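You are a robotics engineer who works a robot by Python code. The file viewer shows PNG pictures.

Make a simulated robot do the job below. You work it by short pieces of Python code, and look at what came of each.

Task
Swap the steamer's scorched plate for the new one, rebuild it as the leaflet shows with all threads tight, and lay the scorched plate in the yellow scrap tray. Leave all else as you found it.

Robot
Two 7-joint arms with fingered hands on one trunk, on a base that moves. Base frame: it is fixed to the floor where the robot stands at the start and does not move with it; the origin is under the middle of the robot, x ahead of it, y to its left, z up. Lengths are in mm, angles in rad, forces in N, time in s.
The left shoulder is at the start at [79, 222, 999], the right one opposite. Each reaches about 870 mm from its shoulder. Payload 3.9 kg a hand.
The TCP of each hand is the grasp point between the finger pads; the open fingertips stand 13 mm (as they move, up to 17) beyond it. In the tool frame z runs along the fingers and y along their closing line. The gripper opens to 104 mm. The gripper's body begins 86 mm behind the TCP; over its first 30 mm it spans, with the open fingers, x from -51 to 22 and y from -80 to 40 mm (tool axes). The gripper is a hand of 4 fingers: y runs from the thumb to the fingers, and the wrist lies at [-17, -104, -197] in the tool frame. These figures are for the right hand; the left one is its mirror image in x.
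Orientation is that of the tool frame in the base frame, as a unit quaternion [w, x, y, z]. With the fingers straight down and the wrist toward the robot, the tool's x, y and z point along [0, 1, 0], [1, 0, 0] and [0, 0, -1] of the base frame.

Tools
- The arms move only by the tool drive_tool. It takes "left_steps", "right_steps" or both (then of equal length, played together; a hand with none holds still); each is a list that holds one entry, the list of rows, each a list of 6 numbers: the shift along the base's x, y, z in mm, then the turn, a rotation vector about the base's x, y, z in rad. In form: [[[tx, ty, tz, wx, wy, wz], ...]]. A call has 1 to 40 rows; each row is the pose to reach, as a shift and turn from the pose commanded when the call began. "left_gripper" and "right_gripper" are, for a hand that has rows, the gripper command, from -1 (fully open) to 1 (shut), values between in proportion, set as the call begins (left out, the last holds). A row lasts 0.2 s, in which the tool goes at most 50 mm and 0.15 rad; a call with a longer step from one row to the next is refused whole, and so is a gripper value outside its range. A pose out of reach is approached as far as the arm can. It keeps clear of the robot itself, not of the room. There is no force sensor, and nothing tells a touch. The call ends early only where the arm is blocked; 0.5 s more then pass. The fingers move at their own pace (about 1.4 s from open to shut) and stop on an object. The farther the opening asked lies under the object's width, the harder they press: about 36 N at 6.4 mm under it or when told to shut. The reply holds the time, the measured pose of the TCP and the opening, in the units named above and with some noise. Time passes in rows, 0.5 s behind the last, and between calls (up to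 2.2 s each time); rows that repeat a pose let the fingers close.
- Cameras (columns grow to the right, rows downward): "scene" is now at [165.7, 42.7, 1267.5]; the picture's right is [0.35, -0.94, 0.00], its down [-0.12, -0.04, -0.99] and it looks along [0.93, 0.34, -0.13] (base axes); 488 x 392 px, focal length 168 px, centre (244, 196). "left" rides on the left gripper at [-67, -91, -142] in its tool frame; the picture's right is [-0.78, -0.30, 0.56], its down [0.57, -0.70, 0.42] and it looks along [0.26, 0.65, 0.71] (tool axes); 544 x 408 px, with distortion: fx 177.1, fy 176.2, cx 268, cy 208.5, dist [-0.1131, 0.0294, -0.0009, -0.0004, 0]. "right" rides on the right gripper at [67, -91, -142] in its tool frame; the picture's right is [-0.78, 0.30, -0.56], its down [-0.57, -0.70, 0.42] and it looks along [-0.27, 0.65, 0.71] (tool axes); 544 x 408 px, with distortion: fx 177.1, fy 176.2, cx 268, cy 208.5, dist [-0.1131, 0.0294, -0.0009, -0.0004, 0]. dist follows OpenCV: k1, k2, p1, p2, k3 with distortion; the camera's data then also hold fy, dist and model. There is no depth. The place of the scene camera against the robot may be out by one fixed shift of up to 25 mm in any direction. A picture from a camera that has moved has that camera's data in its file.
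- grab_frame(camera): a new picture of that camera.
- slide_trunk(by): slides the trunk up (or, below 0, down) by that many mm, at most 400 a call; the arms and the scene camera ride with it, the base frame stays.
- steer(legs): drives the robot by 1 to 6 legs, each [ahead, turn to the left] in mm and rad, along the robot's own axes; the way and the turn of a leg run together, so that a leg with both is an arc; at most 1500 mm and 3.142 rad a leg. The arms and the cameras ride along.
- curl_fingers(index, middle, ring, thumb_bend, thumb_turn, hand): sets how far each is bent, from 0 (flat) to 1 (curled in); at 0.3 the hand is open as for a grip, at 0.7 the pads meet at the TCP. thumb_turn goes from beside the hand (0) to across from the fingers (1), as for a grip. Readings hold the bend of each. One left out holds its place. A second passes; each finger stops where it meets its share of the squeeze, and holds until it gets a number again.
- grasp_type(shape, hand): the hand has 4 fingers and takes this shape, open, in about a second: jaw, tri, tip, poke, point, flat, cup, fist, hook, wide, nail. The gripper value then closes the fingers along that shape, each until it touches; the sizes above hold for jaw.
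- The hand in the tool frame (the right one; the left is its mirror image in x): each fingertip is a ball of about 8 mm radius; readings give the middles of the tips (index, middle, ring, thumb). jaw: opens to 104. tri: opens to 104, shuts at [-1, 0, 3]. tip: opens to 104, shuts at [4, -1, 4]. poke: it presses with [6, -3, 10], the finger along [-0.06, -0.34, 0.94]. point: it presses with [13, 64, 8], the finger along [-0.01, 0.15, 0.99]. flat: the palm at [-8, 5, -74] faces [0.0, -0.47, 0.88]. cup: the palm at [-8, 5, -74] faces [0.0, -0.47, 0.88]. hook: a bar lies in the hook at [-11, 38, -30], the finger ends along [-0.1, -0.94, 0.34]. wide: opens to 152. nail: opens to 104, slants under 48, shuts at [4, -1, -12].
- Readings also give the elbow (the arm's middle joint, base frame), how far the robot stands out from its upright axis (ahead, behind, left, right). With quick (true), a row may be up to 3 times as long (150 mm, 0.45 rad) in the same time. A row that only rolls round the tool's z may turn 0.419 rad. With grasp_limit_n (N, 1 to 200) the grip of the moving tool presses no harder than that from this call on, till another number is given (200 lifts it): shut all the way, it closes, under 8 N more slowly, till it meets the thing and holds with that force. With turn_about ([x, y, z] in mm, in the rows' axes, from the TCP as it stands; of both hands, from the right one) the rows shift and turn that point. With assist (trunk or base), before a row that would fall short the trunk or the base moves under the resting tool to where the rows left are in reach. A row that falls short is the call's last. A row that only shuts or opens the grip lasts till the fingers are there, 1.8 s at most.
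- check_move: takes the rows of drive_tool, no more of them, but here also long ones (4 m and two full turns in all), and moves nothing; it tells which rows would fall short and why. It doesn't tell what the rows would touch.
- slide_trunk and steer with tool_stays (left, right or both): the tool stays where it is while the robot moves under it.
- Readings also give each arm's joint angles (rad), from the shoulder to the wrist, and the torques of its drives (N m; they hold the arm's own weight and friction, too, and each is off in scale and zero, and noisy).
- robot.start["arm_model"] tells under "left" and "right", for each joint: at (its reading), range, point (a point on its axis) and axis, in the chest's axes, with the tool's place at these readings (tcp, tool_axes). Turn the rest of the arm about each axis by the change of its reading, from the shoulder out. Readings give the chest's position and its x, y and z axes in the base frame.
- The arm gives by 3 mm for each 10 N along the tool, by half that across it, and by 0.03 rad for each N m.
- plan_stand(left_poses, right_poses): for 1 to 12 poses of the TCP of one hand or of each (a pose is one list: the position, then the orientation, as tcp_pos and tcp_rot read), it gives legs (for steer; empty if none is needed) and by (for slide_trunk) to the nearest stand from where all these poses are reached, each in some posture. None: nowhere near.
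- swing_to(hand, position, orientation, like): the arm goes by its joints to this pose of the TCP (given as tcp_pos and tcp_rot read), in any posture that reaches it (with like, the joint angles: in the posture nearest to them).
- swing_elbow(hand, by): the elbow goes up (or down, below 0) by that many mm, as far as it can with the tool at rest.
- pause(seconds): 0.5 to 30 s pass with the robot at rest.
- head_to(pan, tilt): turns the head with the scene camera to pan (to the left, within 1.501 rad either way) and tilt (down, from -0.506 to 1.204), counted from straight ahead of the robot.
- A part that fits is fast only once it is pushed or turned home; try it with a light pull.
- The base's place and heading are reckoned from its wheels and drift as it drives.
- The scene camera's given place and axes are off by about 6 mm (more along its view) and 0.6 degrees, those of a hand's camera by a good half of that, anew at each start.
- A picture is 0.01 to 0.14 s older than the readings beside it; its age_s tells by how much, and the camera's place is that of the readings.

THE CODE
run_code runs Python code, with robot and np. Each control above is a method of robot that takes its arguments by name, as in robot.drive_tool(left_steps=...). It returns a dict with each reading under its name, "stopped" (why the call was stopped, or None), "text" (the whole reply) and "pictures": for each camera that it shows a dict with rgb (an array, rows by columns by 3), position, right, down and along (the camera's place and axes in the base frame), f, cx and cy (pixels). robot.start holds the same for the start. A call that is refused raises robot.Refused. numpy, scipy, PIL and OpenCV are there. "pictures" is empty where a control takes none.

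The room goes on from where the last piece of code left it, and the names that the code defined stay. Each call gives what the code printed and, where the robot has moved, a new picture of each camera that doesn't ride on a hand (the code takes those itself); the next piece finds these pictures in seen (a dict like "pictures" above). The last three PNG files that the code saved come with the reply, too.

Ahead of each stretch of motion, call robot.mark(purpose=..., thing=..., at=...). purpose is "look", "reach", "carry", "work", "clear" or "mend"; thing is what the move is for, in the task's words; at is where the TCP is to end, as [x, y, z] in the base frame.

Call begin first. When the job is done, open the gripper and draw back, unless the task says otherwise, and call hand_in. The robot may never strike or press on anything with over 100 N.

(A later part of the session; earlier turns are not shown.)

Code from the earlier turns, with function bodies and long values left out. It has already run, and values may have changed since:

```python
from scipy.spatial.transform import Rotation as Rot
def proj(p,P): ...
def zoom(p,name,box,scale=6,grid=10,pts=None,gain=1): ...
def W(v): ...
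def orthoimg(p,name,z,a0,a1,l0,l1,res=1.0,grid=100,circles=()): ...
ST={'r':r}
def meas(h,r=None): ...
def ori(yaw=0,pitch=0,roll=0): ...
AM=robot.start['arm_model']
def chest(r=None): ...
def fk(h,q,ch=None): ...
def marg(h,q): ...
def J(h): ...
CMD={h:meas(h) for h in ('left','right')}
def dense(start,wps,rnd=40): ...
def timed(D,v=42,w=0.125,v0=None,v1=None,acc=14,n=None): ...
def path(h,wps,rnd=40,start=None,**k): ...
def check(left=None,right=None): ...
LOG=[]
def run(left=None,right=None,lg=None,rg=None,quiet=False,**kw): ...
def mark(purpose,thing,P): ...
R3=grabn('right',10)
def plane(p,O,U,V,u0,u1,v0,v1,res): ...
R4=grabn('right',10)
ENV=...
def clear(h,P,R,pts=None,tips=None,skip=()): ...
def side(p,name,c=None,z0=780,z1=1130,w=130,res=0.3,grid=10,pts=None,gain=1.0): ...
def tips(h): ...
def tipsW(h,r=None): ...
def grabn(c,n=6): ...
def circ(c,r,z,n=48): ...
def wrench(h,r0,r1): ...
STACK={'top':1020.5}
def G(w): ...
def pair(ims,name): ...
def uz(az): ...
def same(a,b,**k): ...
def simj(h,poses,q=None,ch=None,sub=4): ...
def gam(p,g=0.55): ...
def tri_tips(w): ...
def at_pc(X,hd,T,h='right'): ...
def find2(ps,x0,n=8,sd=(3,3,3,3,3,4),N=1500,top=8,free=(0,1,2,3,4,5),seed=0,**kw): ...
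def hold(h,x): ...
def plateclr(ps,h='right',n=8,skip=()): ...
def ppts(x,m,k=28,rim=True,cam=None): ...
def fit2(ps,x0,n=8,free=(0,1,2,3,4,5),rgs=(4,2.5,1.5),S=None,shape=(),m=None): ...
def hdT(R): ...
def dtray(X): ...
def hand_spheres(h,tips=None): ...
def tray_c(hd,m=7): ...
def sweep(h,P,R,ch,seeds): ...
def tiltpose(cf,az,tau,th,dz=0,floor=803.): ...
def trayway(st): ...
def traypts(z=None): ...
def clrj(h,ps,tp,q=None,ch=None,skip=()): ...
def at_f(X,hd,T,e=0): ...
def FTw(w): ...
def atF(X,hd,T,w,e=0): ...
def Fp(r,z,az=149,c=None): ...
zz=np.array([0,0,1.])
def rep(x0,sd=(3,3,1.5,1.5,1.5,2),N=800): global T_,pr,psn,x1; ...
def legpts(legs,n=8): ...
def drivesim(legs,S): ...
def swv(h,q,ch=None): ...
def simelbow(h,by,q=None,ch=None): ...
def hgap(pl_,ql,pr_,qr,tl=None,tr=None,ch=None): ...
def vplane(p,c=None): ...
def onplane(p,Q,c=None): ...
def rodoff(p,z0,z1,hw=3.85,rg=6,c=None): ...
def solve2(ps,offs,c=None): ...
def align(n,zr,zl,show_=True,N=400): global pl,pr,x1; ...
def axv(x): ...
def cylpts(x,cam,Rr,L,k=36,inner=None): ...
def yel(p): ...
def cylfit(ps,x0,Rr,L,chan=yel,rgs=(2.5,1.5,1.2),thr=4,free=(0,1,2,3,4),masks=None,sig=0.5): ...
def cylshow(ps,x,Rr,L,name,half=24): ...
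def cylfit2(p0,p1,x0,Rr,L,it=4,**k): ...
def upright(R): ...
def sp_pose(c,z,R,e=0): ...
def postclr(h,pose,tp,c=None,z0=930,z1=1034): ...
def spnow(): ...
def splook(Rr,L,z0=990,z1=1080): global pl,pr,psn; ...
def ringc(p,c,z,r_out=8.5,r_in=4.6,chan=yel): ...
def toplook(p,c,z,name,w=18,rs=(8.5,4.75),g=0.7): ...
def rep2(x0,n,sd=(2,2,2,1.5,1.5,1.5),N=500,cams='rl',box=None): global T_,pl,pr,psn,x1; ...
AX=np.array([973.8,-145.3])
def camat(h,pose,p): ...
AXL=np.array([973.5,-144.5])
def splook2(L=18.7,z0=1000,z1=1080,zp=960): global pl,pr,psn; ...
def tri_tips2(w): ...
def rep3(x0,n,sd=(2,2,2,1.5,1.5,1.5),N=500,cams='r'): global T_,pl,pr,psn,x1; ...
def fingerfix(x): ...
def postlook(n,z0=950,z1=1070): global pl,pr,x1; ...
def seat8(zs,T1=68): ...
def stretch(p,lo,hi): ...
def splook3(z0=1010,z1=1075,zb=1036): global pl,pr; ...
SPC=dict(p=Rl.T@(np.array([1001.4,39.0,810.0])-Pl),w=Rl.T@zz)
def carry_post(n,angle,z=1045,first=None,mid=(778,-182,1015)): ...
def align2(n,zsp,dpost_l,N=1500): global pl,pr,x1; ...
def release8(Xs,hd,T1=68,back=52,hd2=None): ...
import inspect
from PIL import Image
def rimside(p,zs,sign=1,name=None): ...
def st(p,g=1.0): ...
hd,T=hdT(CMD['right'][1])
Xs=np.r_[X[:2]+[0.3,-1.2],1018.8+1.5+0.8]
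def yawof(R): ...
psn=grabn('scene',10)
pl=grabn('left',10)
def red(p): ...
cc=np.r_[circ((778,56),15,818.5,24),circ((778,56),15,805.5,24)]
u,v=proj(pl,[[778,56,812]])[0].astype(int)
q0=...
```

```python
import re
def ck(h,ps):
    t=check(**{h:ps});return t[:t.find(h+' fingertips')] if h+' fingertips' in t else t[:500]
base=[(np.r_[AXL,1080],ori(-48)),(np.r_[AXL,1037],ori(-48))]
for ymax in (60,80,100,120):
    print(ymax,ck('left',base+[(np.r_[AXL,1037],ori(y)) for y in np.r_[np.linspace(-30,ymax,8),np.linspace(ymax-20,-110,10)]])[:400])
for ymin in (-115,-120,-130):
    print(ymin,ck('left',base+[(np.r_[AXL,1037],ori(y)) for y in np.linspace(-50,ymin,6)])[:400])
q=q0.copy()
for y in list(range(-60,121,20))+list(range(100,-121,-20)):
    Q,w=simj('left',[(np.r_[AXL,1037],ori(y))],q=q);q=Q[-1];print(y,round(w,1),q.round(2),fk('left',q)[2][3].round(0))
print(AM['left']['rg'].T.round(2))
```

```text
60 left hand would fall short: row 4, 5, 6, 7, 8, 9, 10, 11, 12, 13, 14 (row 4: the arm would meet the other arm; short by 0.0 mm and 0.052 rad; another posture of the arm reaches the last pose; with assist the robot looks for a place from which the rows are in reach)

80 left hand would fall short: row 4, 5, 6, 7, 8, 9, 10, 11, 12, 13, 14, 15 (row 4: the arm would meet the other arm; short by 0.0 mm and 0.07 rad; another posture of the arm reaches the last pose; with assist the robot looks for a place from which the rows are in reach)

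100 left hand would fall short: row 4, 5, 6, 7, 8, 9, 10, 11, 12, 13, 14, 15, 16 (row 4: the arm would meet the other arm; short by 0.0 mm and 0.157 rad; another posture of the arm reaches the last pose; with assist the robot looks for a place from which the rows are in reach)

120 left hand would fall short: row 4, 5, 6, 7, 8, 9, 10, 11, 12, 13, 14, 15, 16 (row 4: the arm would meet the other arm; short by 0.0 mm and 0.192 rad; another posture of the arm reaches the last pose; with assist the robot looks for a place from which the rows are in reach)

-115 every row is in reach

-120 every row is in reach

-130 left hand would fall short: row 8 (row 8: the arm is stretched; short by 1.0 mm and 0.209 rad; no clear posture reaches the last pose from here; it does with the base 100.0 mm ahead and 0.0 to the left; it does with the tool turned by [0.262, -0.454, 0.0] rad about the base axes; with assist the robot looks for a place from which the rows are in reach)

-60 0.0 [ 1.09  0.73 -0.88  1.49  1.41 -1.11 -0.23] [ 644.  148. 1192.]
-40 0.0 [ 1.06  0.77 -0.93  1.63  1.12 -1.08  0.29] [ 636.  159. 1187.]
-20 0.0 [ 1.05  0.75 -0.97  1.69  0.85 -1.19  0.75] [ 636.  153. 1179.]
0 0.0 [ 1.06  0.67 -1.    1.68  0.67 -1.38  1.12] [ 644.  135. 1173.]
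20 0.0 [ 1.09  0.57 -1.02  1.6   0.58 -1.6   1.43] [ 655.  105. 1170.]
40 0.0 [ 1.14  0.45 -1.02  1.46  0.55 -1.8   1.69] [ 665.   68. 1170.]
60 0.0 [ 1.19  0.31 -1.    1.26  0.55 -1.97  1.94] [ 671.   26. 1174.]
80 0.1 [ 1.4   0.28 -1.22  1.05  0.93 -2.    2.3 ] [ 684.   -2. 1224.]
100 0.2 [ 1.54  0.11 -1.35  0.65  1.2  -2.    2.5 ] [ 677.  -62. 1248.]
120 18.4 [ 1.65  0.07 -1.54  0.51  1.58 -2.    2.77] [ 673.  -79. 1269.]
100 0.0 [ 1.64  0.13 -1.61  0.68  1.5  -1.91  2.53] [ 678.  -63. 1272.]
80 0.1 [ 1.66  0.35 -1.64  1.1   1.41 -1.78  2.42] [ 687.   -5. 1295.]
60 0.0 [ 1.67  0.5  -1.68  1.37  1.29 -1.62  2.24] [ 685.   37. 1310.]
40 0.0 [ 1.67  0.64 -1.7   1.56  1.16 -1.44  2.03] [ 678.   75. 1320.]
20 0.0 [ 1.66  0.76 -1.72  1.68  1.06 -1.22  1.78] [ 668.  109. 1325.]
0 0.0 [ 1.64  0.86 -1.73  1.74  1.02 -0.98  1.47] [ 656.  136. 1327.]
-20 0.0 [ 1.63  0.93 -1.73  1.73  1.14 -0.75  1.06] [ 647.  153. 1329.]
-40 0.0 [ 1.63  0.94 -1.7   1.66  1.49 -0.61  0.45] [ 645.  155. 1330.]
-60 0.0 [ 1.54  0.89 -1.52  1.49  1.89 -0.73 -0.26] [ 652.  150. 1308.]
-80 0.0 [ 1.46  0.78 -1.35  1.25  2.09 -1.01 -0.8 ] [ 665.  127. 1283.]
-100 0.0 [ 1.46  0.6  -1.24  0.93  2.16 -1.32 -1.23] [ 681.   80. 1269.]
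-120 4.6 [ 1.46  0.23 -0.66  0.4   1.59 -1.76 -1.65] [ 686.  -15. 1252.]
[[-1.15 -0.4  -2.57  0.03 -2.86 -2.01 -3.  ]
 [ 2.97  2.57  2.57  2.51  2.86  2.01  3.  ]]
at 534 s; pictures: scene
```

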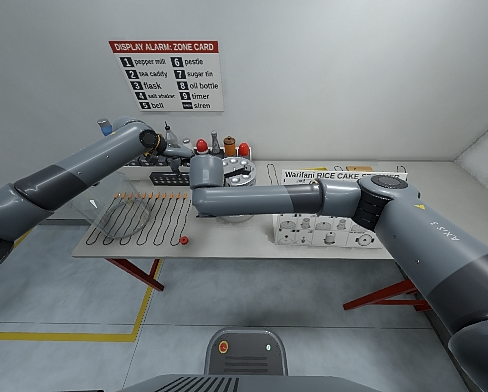

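```python
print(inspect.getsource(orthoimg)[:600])
pl=grabn('left',16)
uv=proj(pl,[[974,-25,848]])[0].astype(int);print(uv)
zoom(stretch(pl,10,160),'a.png',(uv[0]-45,uv[1]-40,uv[0]+45,uv[1]+40),10,10)
uv=proj(psn,[[974,-25,848]])[0].astype(int);print(uv)
zoom(stretch(psn,10,160),'b.png',(uv[0]-20,uv[1]-20,uv[0]+20,uv[1]+20),20,5)
```

```text
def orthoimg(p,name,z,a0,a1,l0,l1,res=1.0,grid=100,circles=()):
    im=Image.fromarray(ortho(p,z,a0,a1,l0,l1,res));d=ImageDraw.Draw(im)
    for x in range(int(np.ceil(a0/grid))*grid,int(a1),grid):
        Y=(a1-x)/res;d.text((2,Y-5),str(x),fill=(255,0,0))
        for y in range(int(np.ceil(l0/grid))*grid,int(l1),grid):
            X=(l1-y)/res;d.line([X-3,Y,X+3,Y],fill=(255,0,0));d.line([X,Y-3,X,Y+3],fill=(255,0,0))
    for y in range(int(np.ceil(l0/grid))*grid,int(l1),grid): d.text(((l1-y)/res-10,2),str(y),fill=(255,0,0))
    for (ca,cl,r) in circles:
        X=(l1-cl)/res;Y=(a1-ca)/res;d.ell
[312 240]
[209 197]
at 534 s; pictures: a.png, b.png
```

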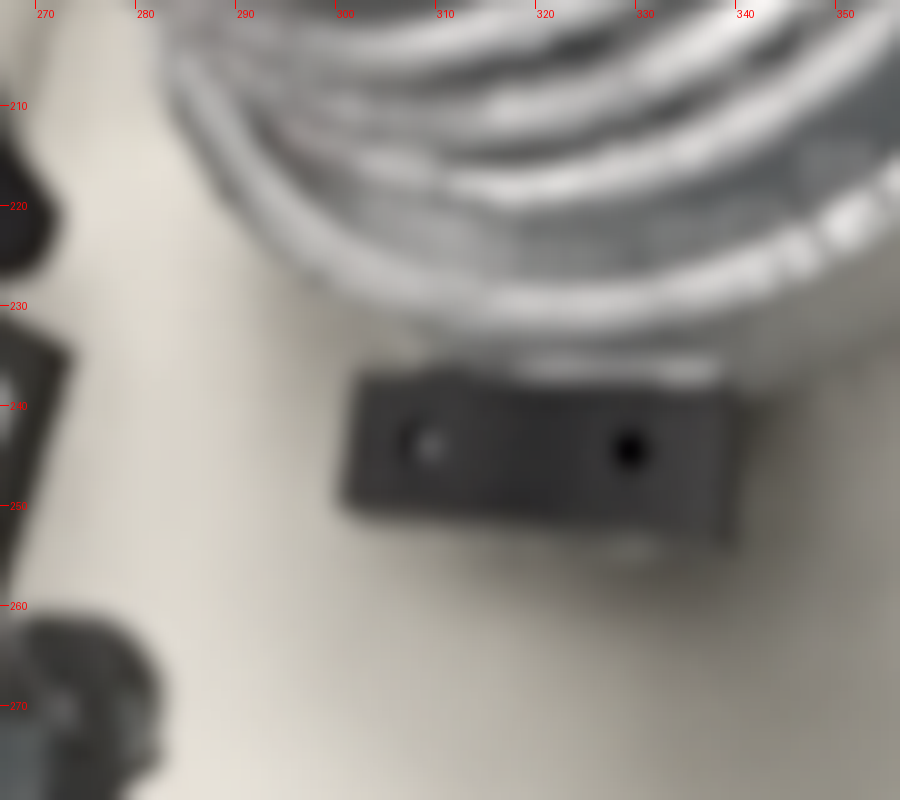

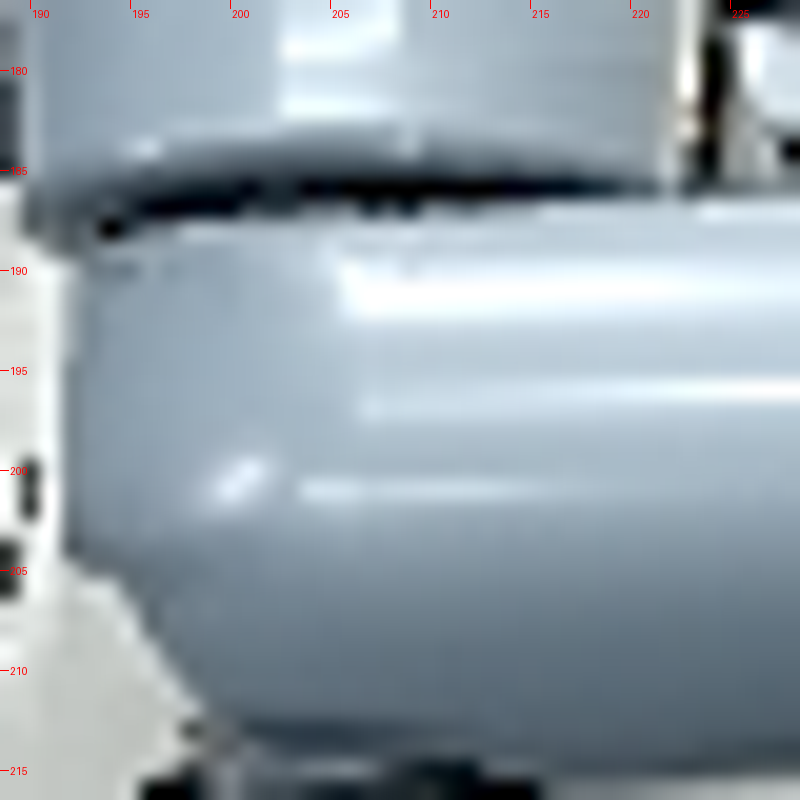

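```python
orthoimg(stretch(pl,10,160),'a.png',802,700,860,-20,160,res=0.25,grid=20)
orthoimg(stretch(pl,10,160),'b.png',818.5,740,820,15,95,res=0.15,grid=10,circles=[(777,55,15)])
orthoimg(stretch(pl,10,160),'c.png',850,910,1040,-80,40,res=0.2,grid=10)
```

```text
at 534 s; pictures: a.png, b.png, c.png
```

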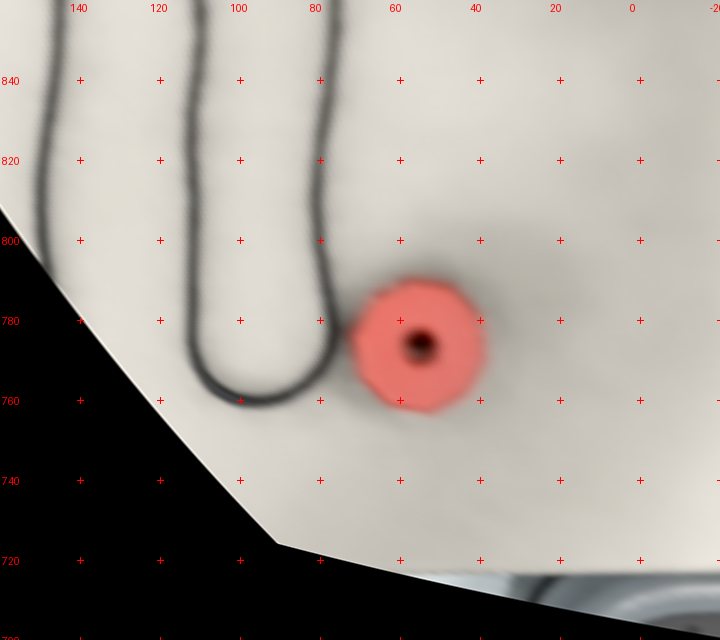

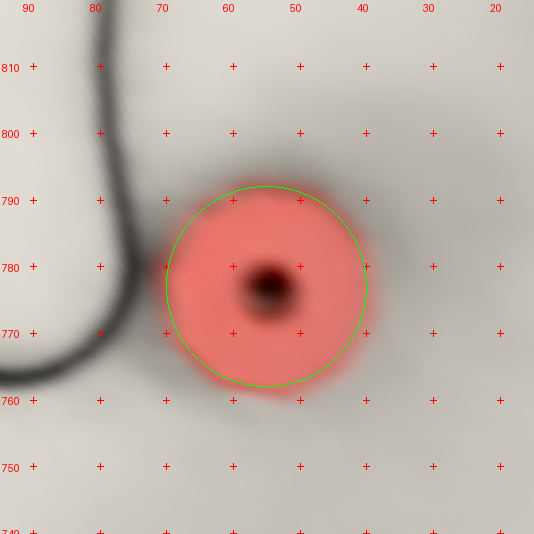

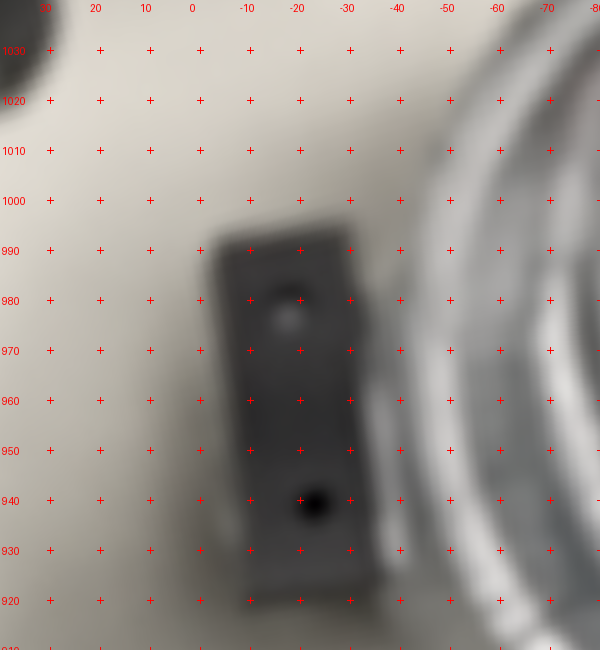

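```python
import os
print([f for f in os.listdir('.') if f.endswith('.png')])
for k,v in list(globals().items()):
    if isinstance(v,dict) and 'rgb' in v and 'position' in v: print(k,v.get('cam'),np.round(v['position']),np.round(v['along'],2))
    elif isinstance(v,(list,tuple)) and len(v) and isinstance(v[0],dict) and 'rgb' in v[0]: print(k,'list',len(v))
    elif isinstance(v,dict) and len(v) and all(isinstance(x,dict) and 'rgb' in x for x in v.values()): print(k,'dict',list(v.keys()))
```

```text
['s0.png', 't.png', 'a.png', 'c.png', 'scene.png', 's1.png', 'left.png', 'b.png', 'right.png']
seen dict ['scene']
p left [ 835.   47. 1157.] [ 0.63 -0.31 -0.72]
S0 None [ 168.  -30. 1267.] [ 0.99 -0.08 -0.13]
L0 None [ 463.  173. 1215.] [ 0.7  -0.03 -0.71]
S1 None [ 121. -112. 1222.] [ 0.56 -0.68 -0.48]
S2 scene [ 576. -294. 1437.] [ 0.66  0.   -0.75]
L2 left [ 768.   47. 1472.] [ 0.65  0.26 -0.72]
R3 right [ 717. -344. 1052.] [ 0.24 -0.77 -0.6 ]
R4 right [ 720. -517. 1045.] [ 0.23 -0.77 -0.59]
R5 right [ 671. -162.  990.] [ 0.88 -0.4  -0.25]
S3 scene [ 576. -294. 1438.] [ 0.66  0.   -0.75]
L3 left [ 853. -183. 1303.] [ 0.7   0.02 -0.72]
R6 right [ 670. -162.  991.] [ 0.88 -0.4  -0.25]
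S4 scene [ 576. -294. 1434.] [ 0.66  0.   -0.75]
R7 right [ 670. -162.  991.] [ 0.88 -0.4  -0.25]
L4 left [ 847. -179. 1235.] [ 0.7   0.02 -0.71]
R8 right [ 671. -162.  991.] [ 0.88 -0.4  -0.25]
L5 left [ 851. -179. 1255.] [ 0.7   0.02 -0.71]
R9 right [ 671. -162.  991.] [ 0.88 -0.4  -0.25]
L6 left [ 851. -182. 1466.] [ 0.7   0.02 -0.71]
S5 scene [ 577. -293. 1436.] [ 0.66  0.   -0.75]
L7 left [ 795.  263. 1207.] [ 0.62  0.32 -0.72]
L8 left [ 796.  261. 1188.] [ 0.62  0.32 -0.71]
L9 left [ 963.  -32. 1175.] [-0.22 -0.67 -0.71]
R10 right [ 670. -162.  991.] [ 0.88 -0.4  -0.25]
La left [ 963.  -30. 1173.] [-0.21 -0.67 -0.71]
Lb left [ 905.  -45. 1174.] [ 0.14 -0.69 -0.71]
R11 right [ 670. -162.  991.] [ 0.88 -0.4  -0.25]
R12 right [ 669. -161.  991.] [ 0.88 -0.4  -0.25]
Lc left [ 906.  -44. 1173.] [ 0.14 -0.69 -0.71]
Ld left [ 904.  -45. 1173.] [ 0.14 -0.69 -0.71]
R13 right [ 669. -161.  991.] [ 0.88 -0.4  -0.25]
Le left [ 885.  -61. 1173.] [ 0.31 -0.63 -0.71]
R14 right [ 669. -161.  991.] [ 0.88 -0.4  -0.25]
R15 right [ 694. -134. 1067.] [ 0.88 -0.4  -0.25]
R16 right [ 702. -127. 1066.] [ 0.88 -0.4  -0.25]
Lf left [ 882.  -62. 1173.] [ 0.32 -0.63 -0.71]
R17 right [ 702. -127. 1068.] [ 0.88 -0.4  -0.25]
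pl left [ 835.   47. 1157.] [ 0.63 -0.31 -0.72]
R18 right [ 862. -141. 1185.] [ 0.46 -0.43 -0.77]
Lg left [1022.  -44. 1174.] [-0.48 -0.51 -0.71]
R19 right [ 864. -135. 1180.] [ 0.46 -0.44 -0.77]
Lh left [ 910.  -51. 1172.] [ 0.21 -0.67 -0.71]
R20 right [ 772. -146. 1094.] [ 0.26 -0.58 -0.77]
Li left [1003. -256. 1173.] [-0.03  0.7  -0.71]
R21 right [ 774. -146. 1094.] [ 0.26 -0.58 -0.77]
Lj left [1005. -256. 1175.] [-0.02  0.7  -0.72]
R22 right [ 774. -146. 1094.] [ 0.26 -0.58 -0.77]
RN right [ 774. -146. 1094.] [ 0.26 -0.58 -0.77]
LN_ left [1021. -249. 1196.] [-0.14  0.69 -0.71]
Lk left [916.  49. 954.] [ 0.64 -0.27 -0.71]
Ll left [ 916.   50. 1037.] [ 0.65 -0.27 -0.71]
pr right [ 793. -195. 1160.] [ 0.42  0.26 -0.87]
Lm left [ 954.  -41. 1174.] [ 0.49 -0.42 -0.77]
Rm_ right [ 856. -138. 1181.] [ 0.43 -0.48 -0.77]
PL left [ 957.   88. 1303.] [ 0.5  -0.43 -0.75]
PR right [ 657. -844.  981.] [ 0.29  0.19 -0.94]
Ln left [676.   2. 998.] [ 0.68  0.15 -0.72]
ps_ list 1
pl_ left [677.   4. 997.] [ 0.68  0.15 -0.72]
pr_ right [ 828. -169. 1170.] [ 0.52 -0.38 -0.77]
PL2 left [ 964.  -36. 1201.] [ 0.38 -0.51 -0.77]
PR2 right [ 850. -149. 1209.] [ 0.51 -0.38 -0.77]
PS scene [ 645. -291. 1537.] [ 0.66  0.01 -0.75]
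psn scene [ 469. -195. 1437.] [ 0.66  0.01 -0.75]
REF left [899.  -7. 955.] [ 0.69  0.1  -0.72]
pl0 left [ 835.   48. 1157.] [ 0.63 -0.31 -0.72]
at 534 s; pictures: none, as the robot has not moved
```

```python
BL=np.array([766,-316,803.]);TL=np.array([918,-314,1066.]);U=(TL-BL)/np.linalg.norm(TL-BL);V_=np.array([0,-1.,0])
for nm,p,(v0,v1) in (('a.png',R3,(-15,260)),('b.png',R4,(150,440))):
    a=plane(p,BL,U,V_,-10,315,v0,v1,0.25);Image.fromarray(np.clip(a,0,255).astype('uint8')).save(nm)
```

```text
at 534 s; pictures: a.png, b.png
```

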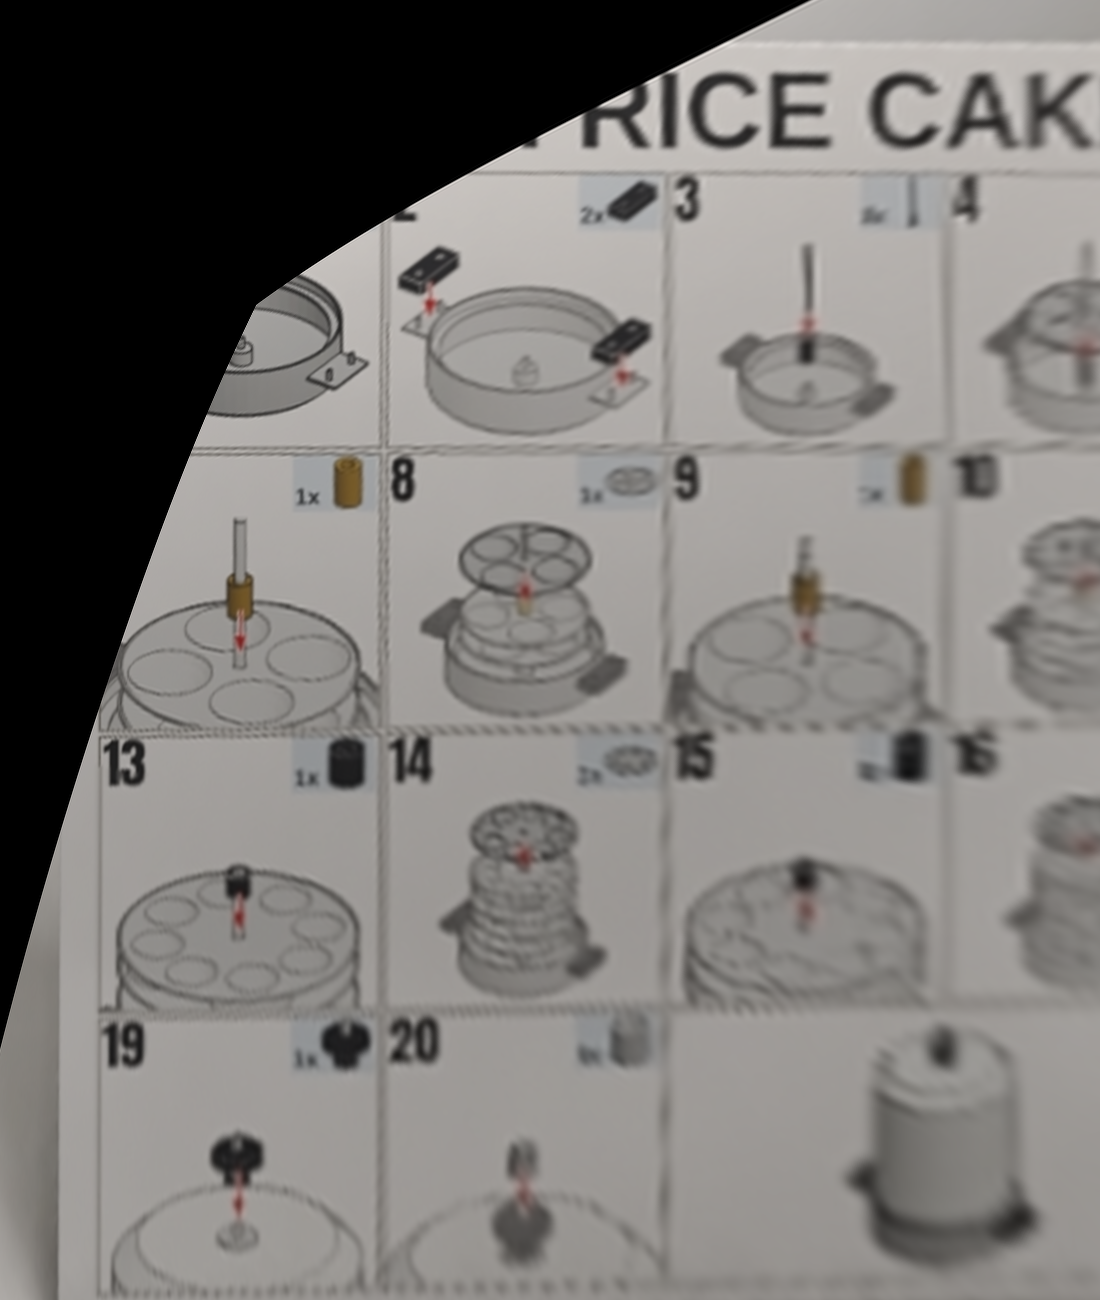

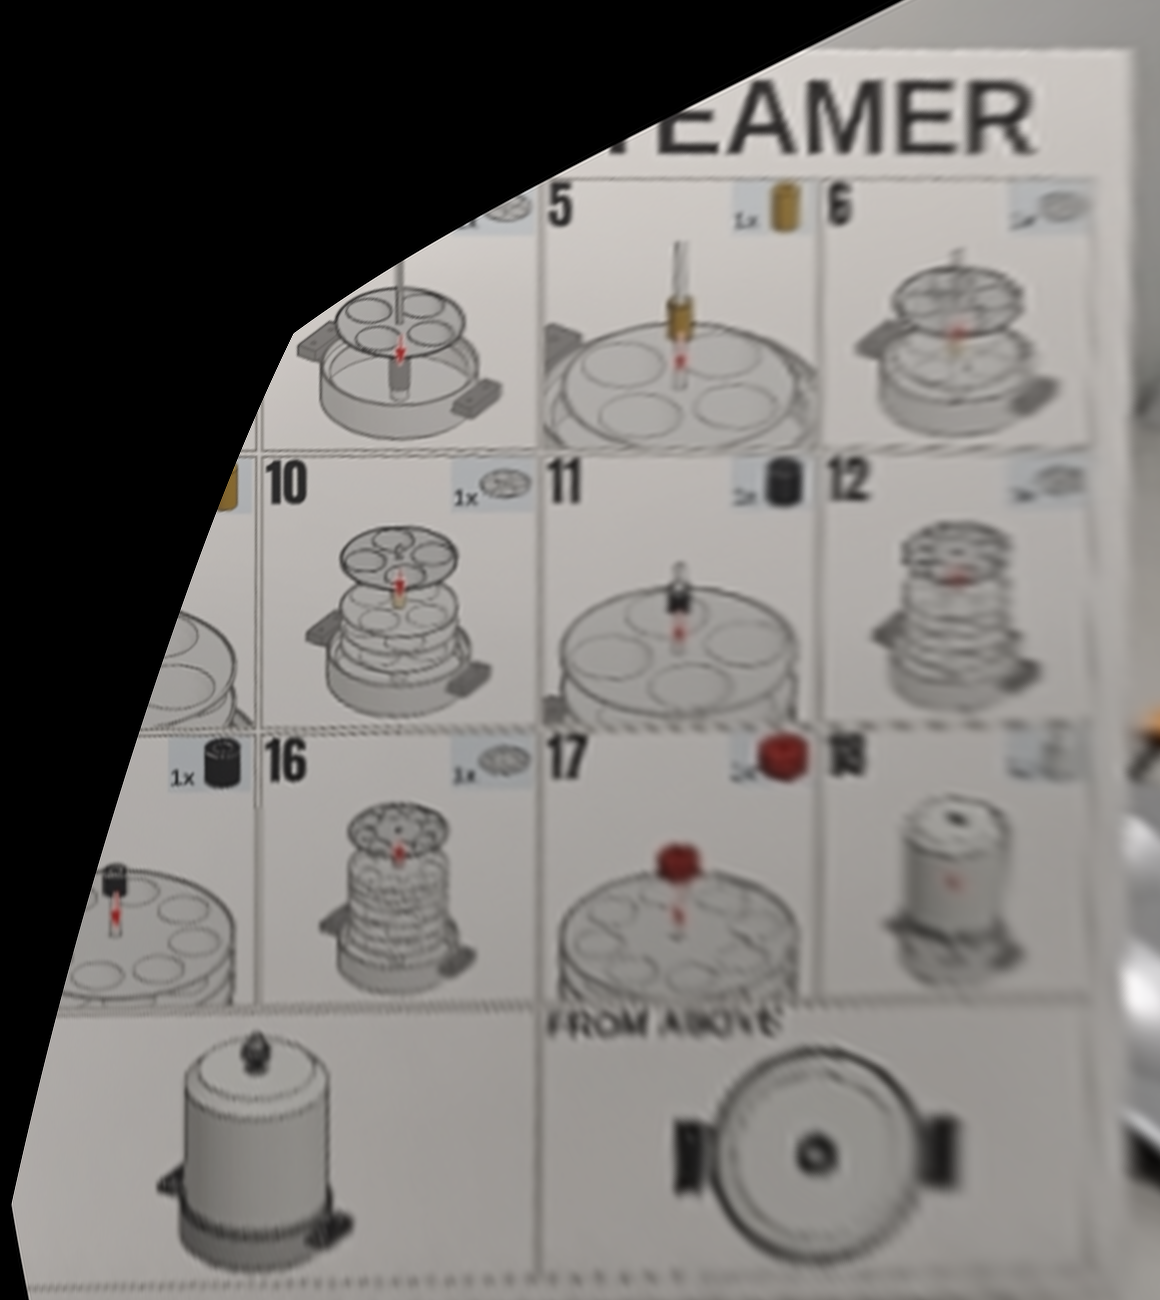

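```python
STACK['top']=1019
ENV.pop('pileA',None)
NUT=np.array([776.5,54.5])
Rn=ori(-15);GC=np.array([1.0,-0.5,0])   # middle of the three tips, left tool frame
def nutpose(c,z,R,e=0): return np.r_[c[:2],z]-R@GC-e,R
a_=dense(CMD['left'],[nutpose(NUT+[15,0],930,ori(-22)),nutpose(NUT,842,Rn)],rnd=45)
u=uz(hd);bb=dense(at_pc(Xs+2.5*zz+2*u,hd,68),[at_pc(Xs+2.5*zz+22*u,hd,69),at_pc(Xs+52*u+4*zz,hd+3,80)],8)
L_,R_=same(a_,bb,v=36)
R_=timed(bb,v=14);R_+= [R_[-1]]*(len(L_)-len(R_))
print(len(L_),len(R_))
Ql=clrj('left',L_,tri_tips(50)*[-1,1,1]);Qr=clrj('right',R_,tri_tips(11),skip=('stack',))
print([hgap(a,ql,b,qr)[0] for a,ql,b,qr in zip(L_,Ql,R_,Qr)],check(left=L_,right=R_)[:200])
```

```text
9 9
least-motion 0.2 [ 0.03  1.22 -0.72  2.14  0.37 -0.74  0.84] {'bench': (30, 0, 8), 'stack': (50, 7, 0)}
least-motion 0.1 [ 1.21  0.46 -1.49  1.99  0.45 -1.61 -1.34] {}
[85, 79, 75, 72, 68, 73, 79, 78, 79] every row is in reach
left fingertips at the last pose, as now bent (base frame): [[710.0, 368.0, 837.0], [707.0, 388.0, 837.0], [671.0, 401.0, 895.0], [656.0, 369.0, 839.0]]
right fingertips at the l
at 534 s; pictures: scene
```

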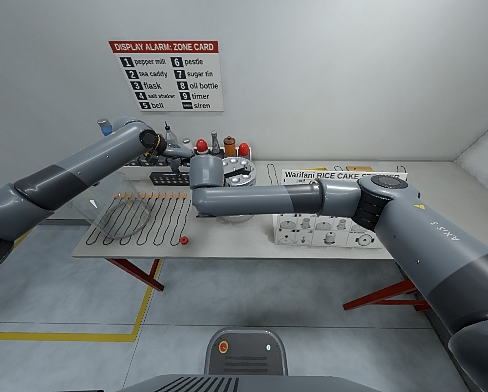

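```python
b_=release8(Xs,hd,hd2=hd+3)
R_=timed(b_,v=14);R_+=[R_[-1]]*(len(L_)-len(R_))
assert 'every row' in check(left=L_,right=R_)
mark('reach','red nut of the steamer',L_[-1][0])
run(left=L_,right=R_,lg=G(50))
pr=grabn('right',10);pl=grabn('left',12);psn=grabn('scene',8)
x7s,inf=find2([pr],np.r_[AX,1018.5,0,0,51.5],8,sd=(1.5,1.5,2,2,2,2),N=800,top=5);print(x7s.round(1),inf)
print(tipsW('left').round(1))
orthoimg(stretch(pl,10,160),'a.png',818.5,730,825,10,100,res=0.15,grid=10,circles=[(NUT[0],NUT[1],15.5)])
side(gam(pr,0.8),'b.png',c=AX,z0=900,z1=1080,w=110,res=0.25)
```

```text
right t 535.6 P [ 893.79 -125.41 1022.8 ] dP [-0.31  0.08 -1.72] dR [-0.35  0.06 -0.07] open 9.0 q [ 1.24  0.42 -1.33  1.78  0.74 -1.56 -1.51] tq [15.29  2.23  8.49  2.98 -1.32 -0.04 -0.02]
[[8.2, 14.3, 4.1], [-11.5, 12.6, 4.8], [-30.0, -7.1, -57.8], [0.0, -14.0, 2.7]]
left t 537.9 P [778.32  51.97 840.7 ] dP [ 1.6  -1.43 -1.3 ] dR [-0.21 -0.1  -0.07] open 49.2 q [ 0.04  1.22 -0.74  2.13  0.37 -0.73  0.85] tq [ 7.44  8.41  8.97  5.93 -1.46  0.28  0.06]
right t 537.9 P [ 845.81 -123.76 1024.5 ] dP [ 1.77  1.33 -0.75] dR [-0.16 -0.19 -0.48] open 10.1 q [ 1.21  0.45 -1.49  1.98  0.45 -1.61 -1.34] tq [13.99  0.86  8.09  3.66 -1.39 -0.16 -0.03]
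[ 975.1 -146.  1019.3    0.4   -0.3   52.5] {'med': 0.33, 'n': 246, 'good': 177, 'spread': np.float64(0.1)}
[[806.5  33.8 836.9]
 [813.3  54.5 836.9]
 [779.3  82.4 894.8]
 [745.1  61.2 838.7]]
at 538 s; pictures: scene, a.png, b.png
```

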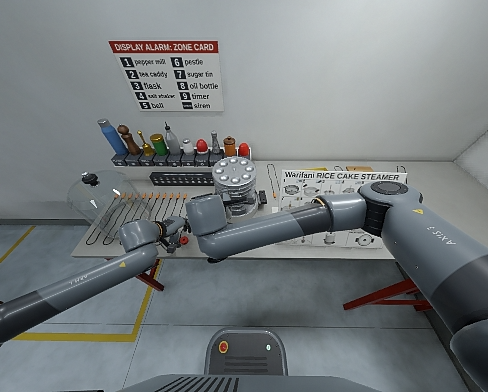

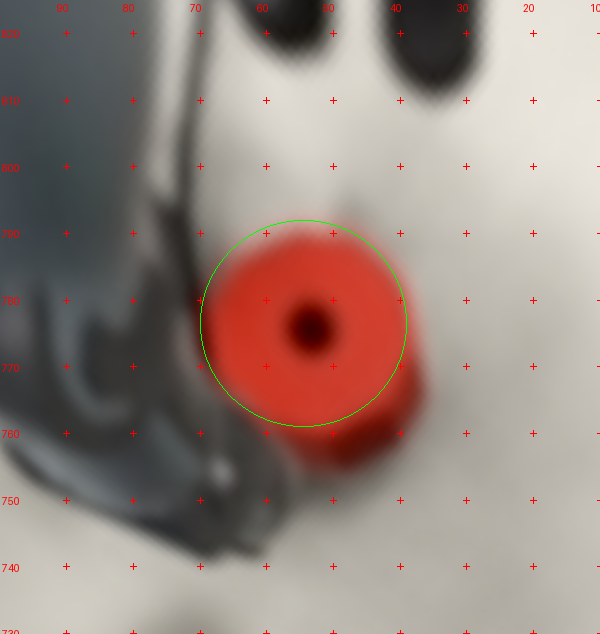

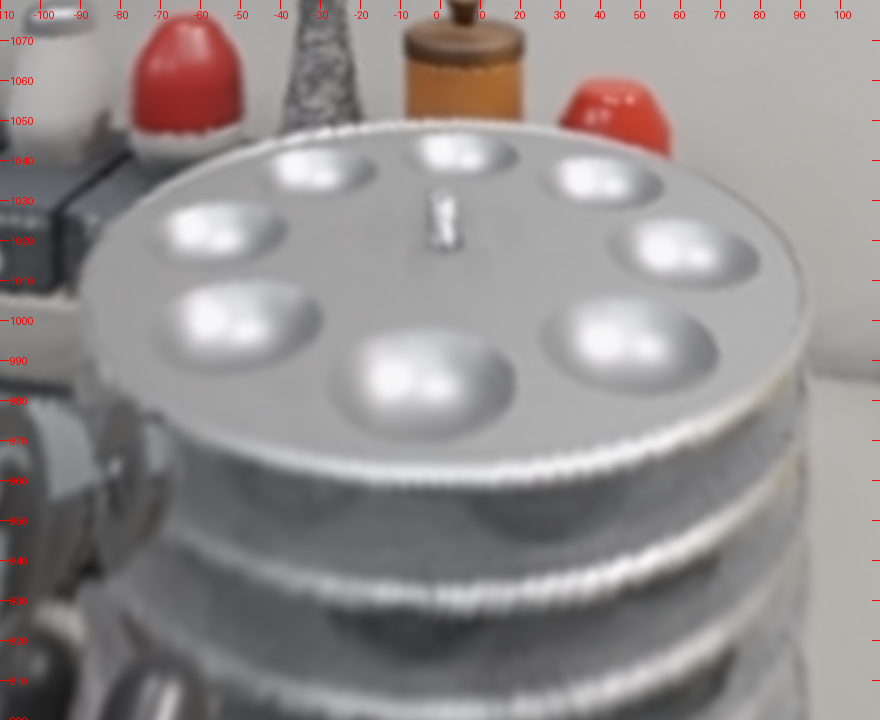

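```python
NUT=np.array([775.8,53.5])
e=np.array([1.0,-0.9,-1.0]);tp=nutpose(NUT,816.8,Rn,e)
ps=path('left',[tp],v=12,v0=6,v1=3);print(len(ps),check(left=ps)[:30])
mark('reach','red nut of the steamer',tp[0])
r0=ST['r'];run(left=ps,lg=G(44));print(wrench('left',r0,ST['r']),tipsW('left').round(1))
pl=grabn('left',12)
orthoimg(stretch(pl,10,160),'a.png',818.5,730,825,10,100,res=0.15,grid=10,circles=[(NUT[0],NUT[1],15.5)])
```

```text
3 every row is in reach
left fin
left t 538.9 P [776.05  53.01 814.7 ] dP [ 1.02 -0.29 -3.1 ] dR [-0.05 -0.15 -0.07] open 44.4 q [ 0.02  1.17 -0.76  2.07  0.31 -0.7   0.84] tq [ 7.46  8.25  8.98  6.1  -1.39  0.31  0.1 ]
(array([-0.2, -0.3,  0.1]), array([ 0.02, -0.16,  0.01,  0.17,  0.07,  0.03,  0.04])) [[800.9  37.2 810.5]
 [808.1  55.6 811. ]
 [777.   83.3 868.9]
 [745.7  61.2 812.4]]
at 539 s; pictures: scene, a.png
```

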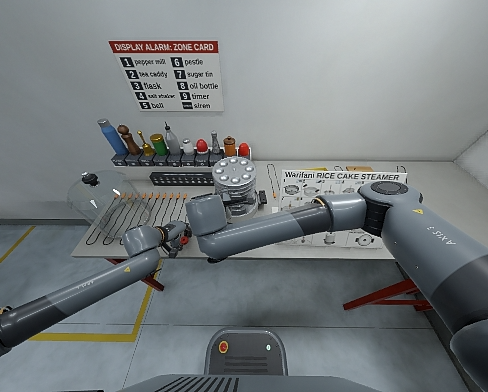

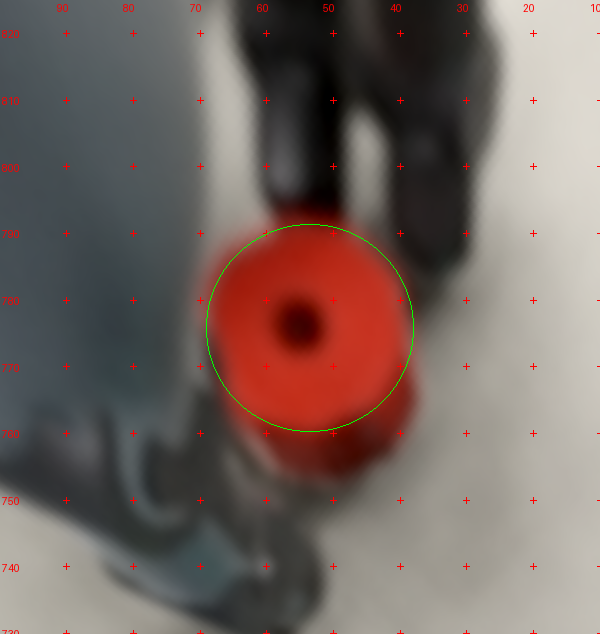

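```python
P,R=CMD['left'];p1=(P+[0,1,0.5],R)
run(left=[p1,p1,p1],lg=1,grasp_limit_n=12);print(ST['r']['left_fingertips'],tipsW('left').round(1))
pl=grabn('left',12)
orthoimg(stretch(pl,10,160),'a.png',818.5,730,825,10,100,res=0.15,grid=10,circles=[(NUT[0],NUT[1],15.5)])
```

```text
left t 540.0 P [775.41  54.74 816.7 ] dP [ 0.38  0.43 -1.6 ] dR [-0.05 -0.15 -0.07] open 22.0 q [ 0.03  1.17 -0.76  2.07  0.32 -0.69  0.84] tq [ 7.68  8.31  8.37  5.55 -1.13  0.17  0.04]
[[-7.9, 17.7, 5.0], [11.6, 18.2, 4.4], [29.5, -6.8, -54.2], [0.3, -23.9, 2.5]] [[790.5  42.5 811.8]
 [796.   61.2 812.3]
 [776.4  85.  870.9]
 [752.4  61.2 814.1]]
at 540 s; pictures: scene, a.png
```

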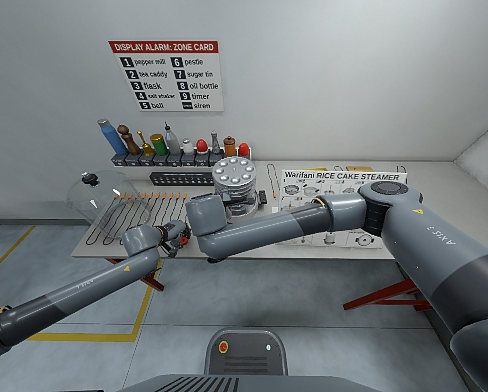

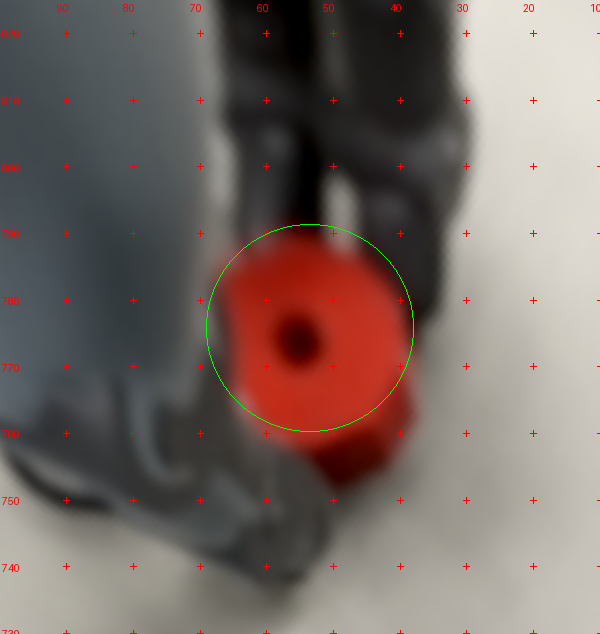

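```python
def meanpose(h,p):
    "hand pose from the averaged camera data"
    return None
P,R=meas('left');SPC['p']=R.T@(np.array([773.8,55.2,818.5])-P);SPC['w']=R.T@zz;print(SPC)
Rp=ori(-85)
wps=[sp_pose((775,55),880,ori(-15)),sp_pose((835,10),1075,ori(-50)),sp_pose(AXL,1085,Rp)+(20,),sp_pose(AXL,1058,Rp)]
ps=path('left',wps,rnd=60,v=40,v1=5)
Ql=clrj('left',ps,tips('left'));print(len(ps),[hgap(a,q,CMD['right'],J('right'))[0] for a,q in zip(ps,Ql)],check(left=ps)[:30])
```

```text
{'p': array([ 0.03, -1.67, -1.8 ]), 'w': array([-0.,  0., -1.])}
least-motion 0.2 [ 1.21  0.63 -0.83  1.21  1.69 -1.33 -0.8 ] {'bench': (25, 0, 0), 'stack': (25, 0, 13), 'post': (10, 0, 13)}
14 [82, 77, 72, 63, 62, 67, 74, 71, 64, 62, 77, 103, 112, 109] every row is in reach
left fin
at 540 s; pictures: scene
```

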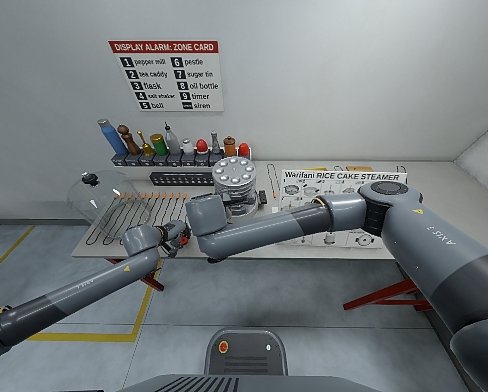

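```python
mark('carry','red nut of the steamer',ps[-1][0])
run(left=ps)
def nutlook(zt):
    global pr,pl
    pr=grabn('right',20);pl=grabn('left',20);x=spnow();print('by hand',x.round(1),ST['r']['left_fingertips'])
    pair([side(gam(pr,0.8),None,c=AX,z0=1005,z1=1080,w=32,res=0.1,grid=5),side(gam(pl,0.8),None,c=AX,z0=985,z1=1090,w=32,res=0.13,grid=5)],'a.png')
    print(vplane(pr)[1].round(2),vplane(pl)[1].round(2))
nutlook(1058)
```

```text
left t 543.3 P [ 974.18 -144.9  1053.  ] dP [ 0.56  1.27 -3.2 ] dR [ 0.13  0.09 -0.09] open 22.2 q [ 1.2   0.62 -0.82  1.2   1.68 -1.34 -0.81] tq [20.82  5.63 10.03  4.4  -0.24  0.17  0.03]
by hand [ 974.1 -143.2 1054.8    0.1   -0.3] [[-7.6, 16.8, 3.8], [9.8, 17.1, 4.1], [30.1, -4.6, -63.7], [0.0, -21.8, 3.0]]
[ 0.21 -0.98  0.  ] [-0.74 -0.67  0.  ]
at 543 s; pictures: scene, a.png
```

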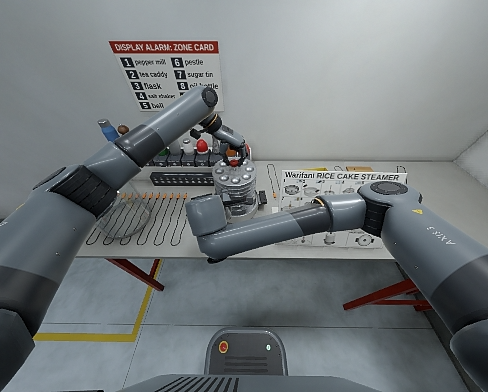

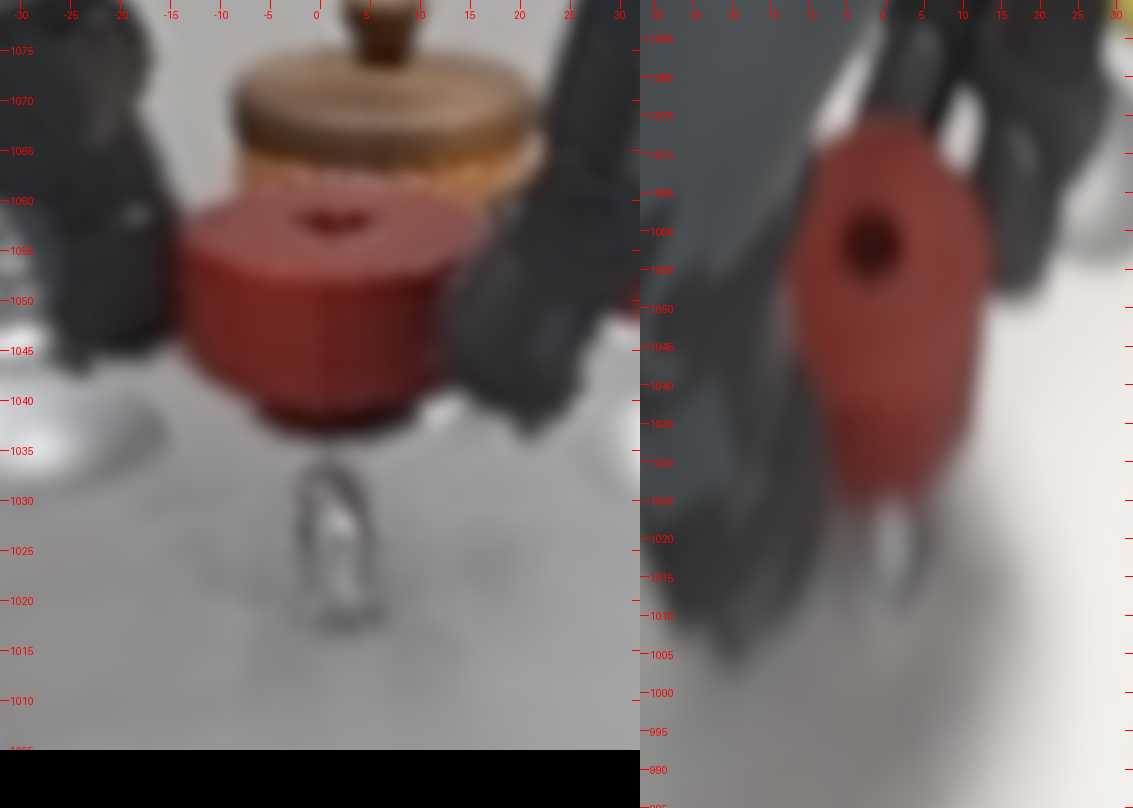

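```python
print(pr['position'],pl['position'])
def nutpts(x):
    Rr=Rot.from_euler('yx',[x[3],-x[4]],degrees=True).as_matrix()
    return np.r_[circ((0,0),15.5,0,40),circ((0,0),14.3,-13,30),circ((0,0),8.5,-17.5,20),circ((0,0),3.8,0,12)]@Rr.T+x[:3]
c=AX+solve2([pr,pl],[1.4,-1.9]);print(c)
xn_=np.r_[c,1057.8,0,0]
for p,nm,s in ((pr,'a.png',16),(pl,'b.png',24)):
    u,v=proj(p,[xn_[:3]-[0,0,12]])[0].astype(int)
    zoom(gam(p,0.7),nm,(u-s-4,v-s-4,u+s+4,v+s+4),400/s,5,pts=np.r_[nutpts(xn_),circ(AX+solve2([pr,pl],[1.5,0.9]),3.85,1019.3,12)])
```

```text
[ 718.36 -199.36 1138.55] [ 897.95  -62.26 1192.66]
[ 977.05 -146.04]
at 543 s; pictures: a.png, b.png
```

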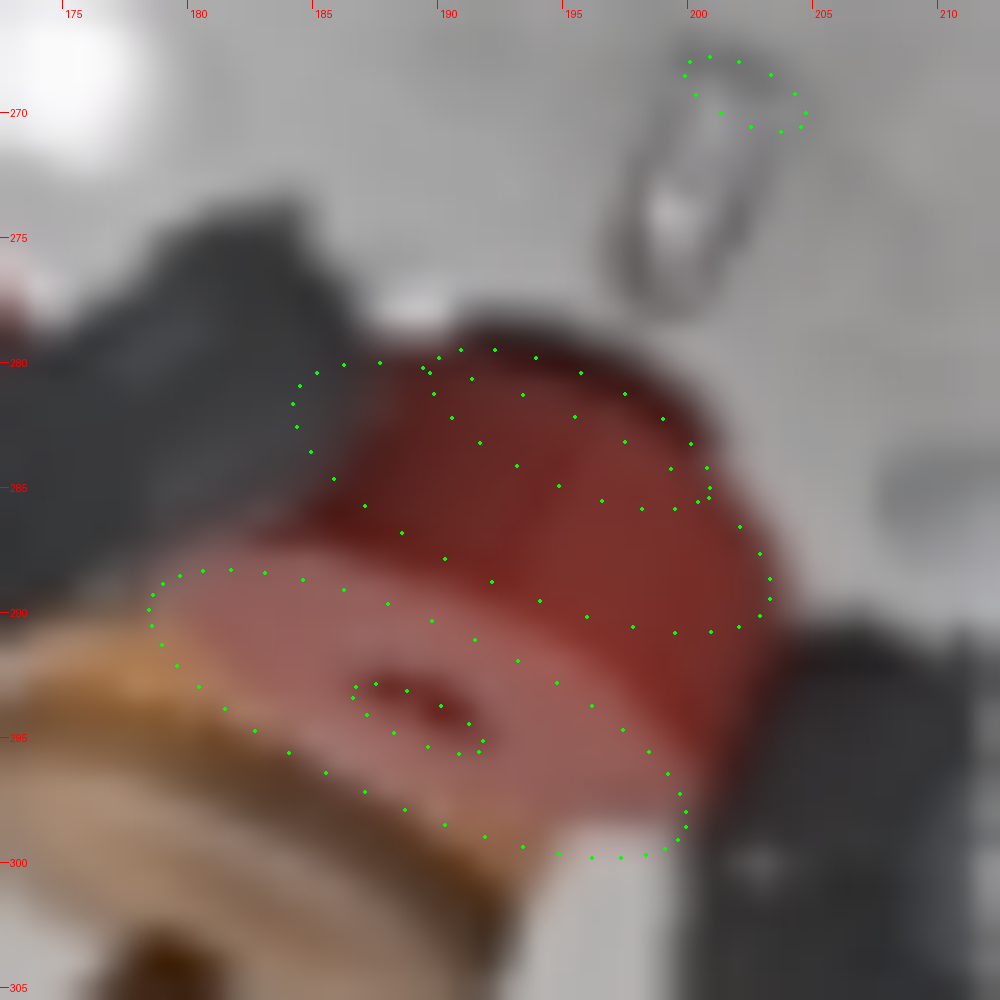

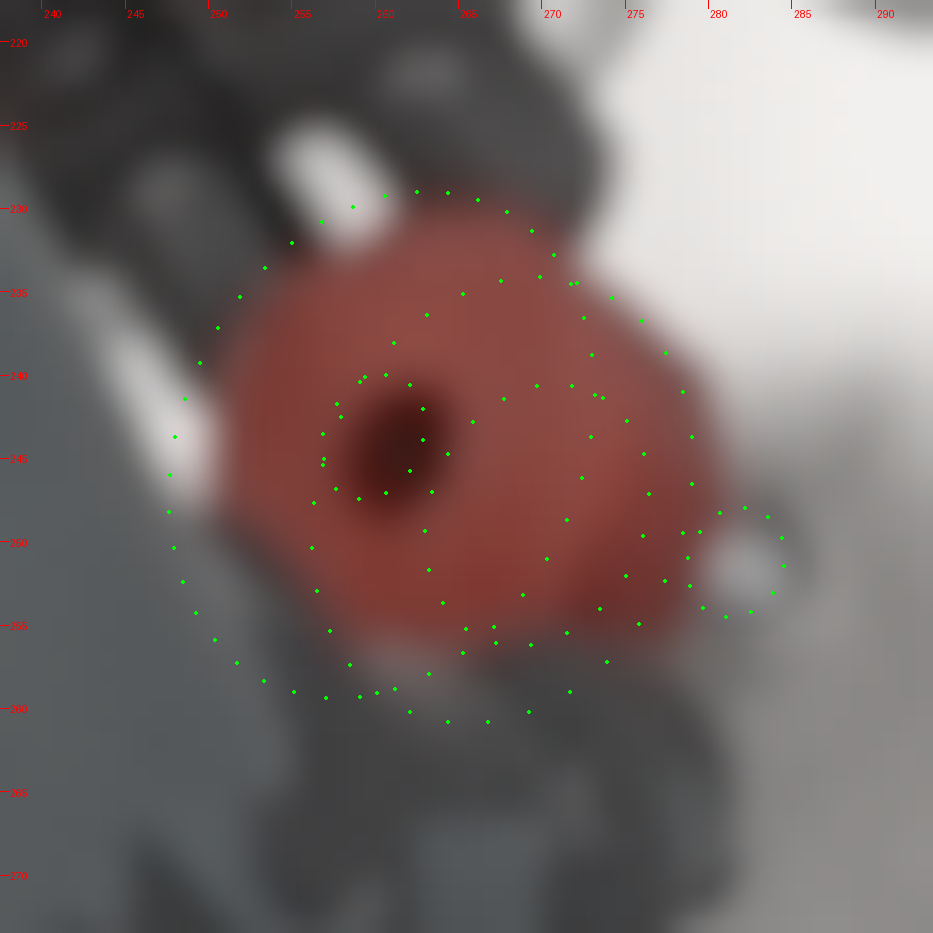

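```python
d=solve2([pr,pl],[-0.1,2.5]);print(d)
P,R=CMD['left'];p1=P+np.r_[d,0]
run(left=[(p1+[0,0,-2],R),(p1+[0,0,-3],R)])
nutlook(1054)
```

```text
[-2.92 -0.51]
left t 543.9 P [ 970.46 -144.62 1052.1 ] dP [-0.25  2.06 -1.1 ] dR [ 0.11 -0.02 -0.09] open 22.2 q [ 1.19  0.63 -0.82  1.23  1.68 -1.33 -0.8 ] tq [20.4   5.7   9.94  4.4  -0.26  0.25  0.08]
by hand [ 970.3 -143.  1053.9   -0.    -0.3] [[-7.6, 16.8, 3.8], [9.8, 17.1, 4.1], [30.1, -4.6, -63.7], [0.0, -21.8, 3.0]]
[ 0.21 -0.98  0.  ] [-0.73 -0.69  0.  ]
at 544 s; pictures: scene, a.png
```

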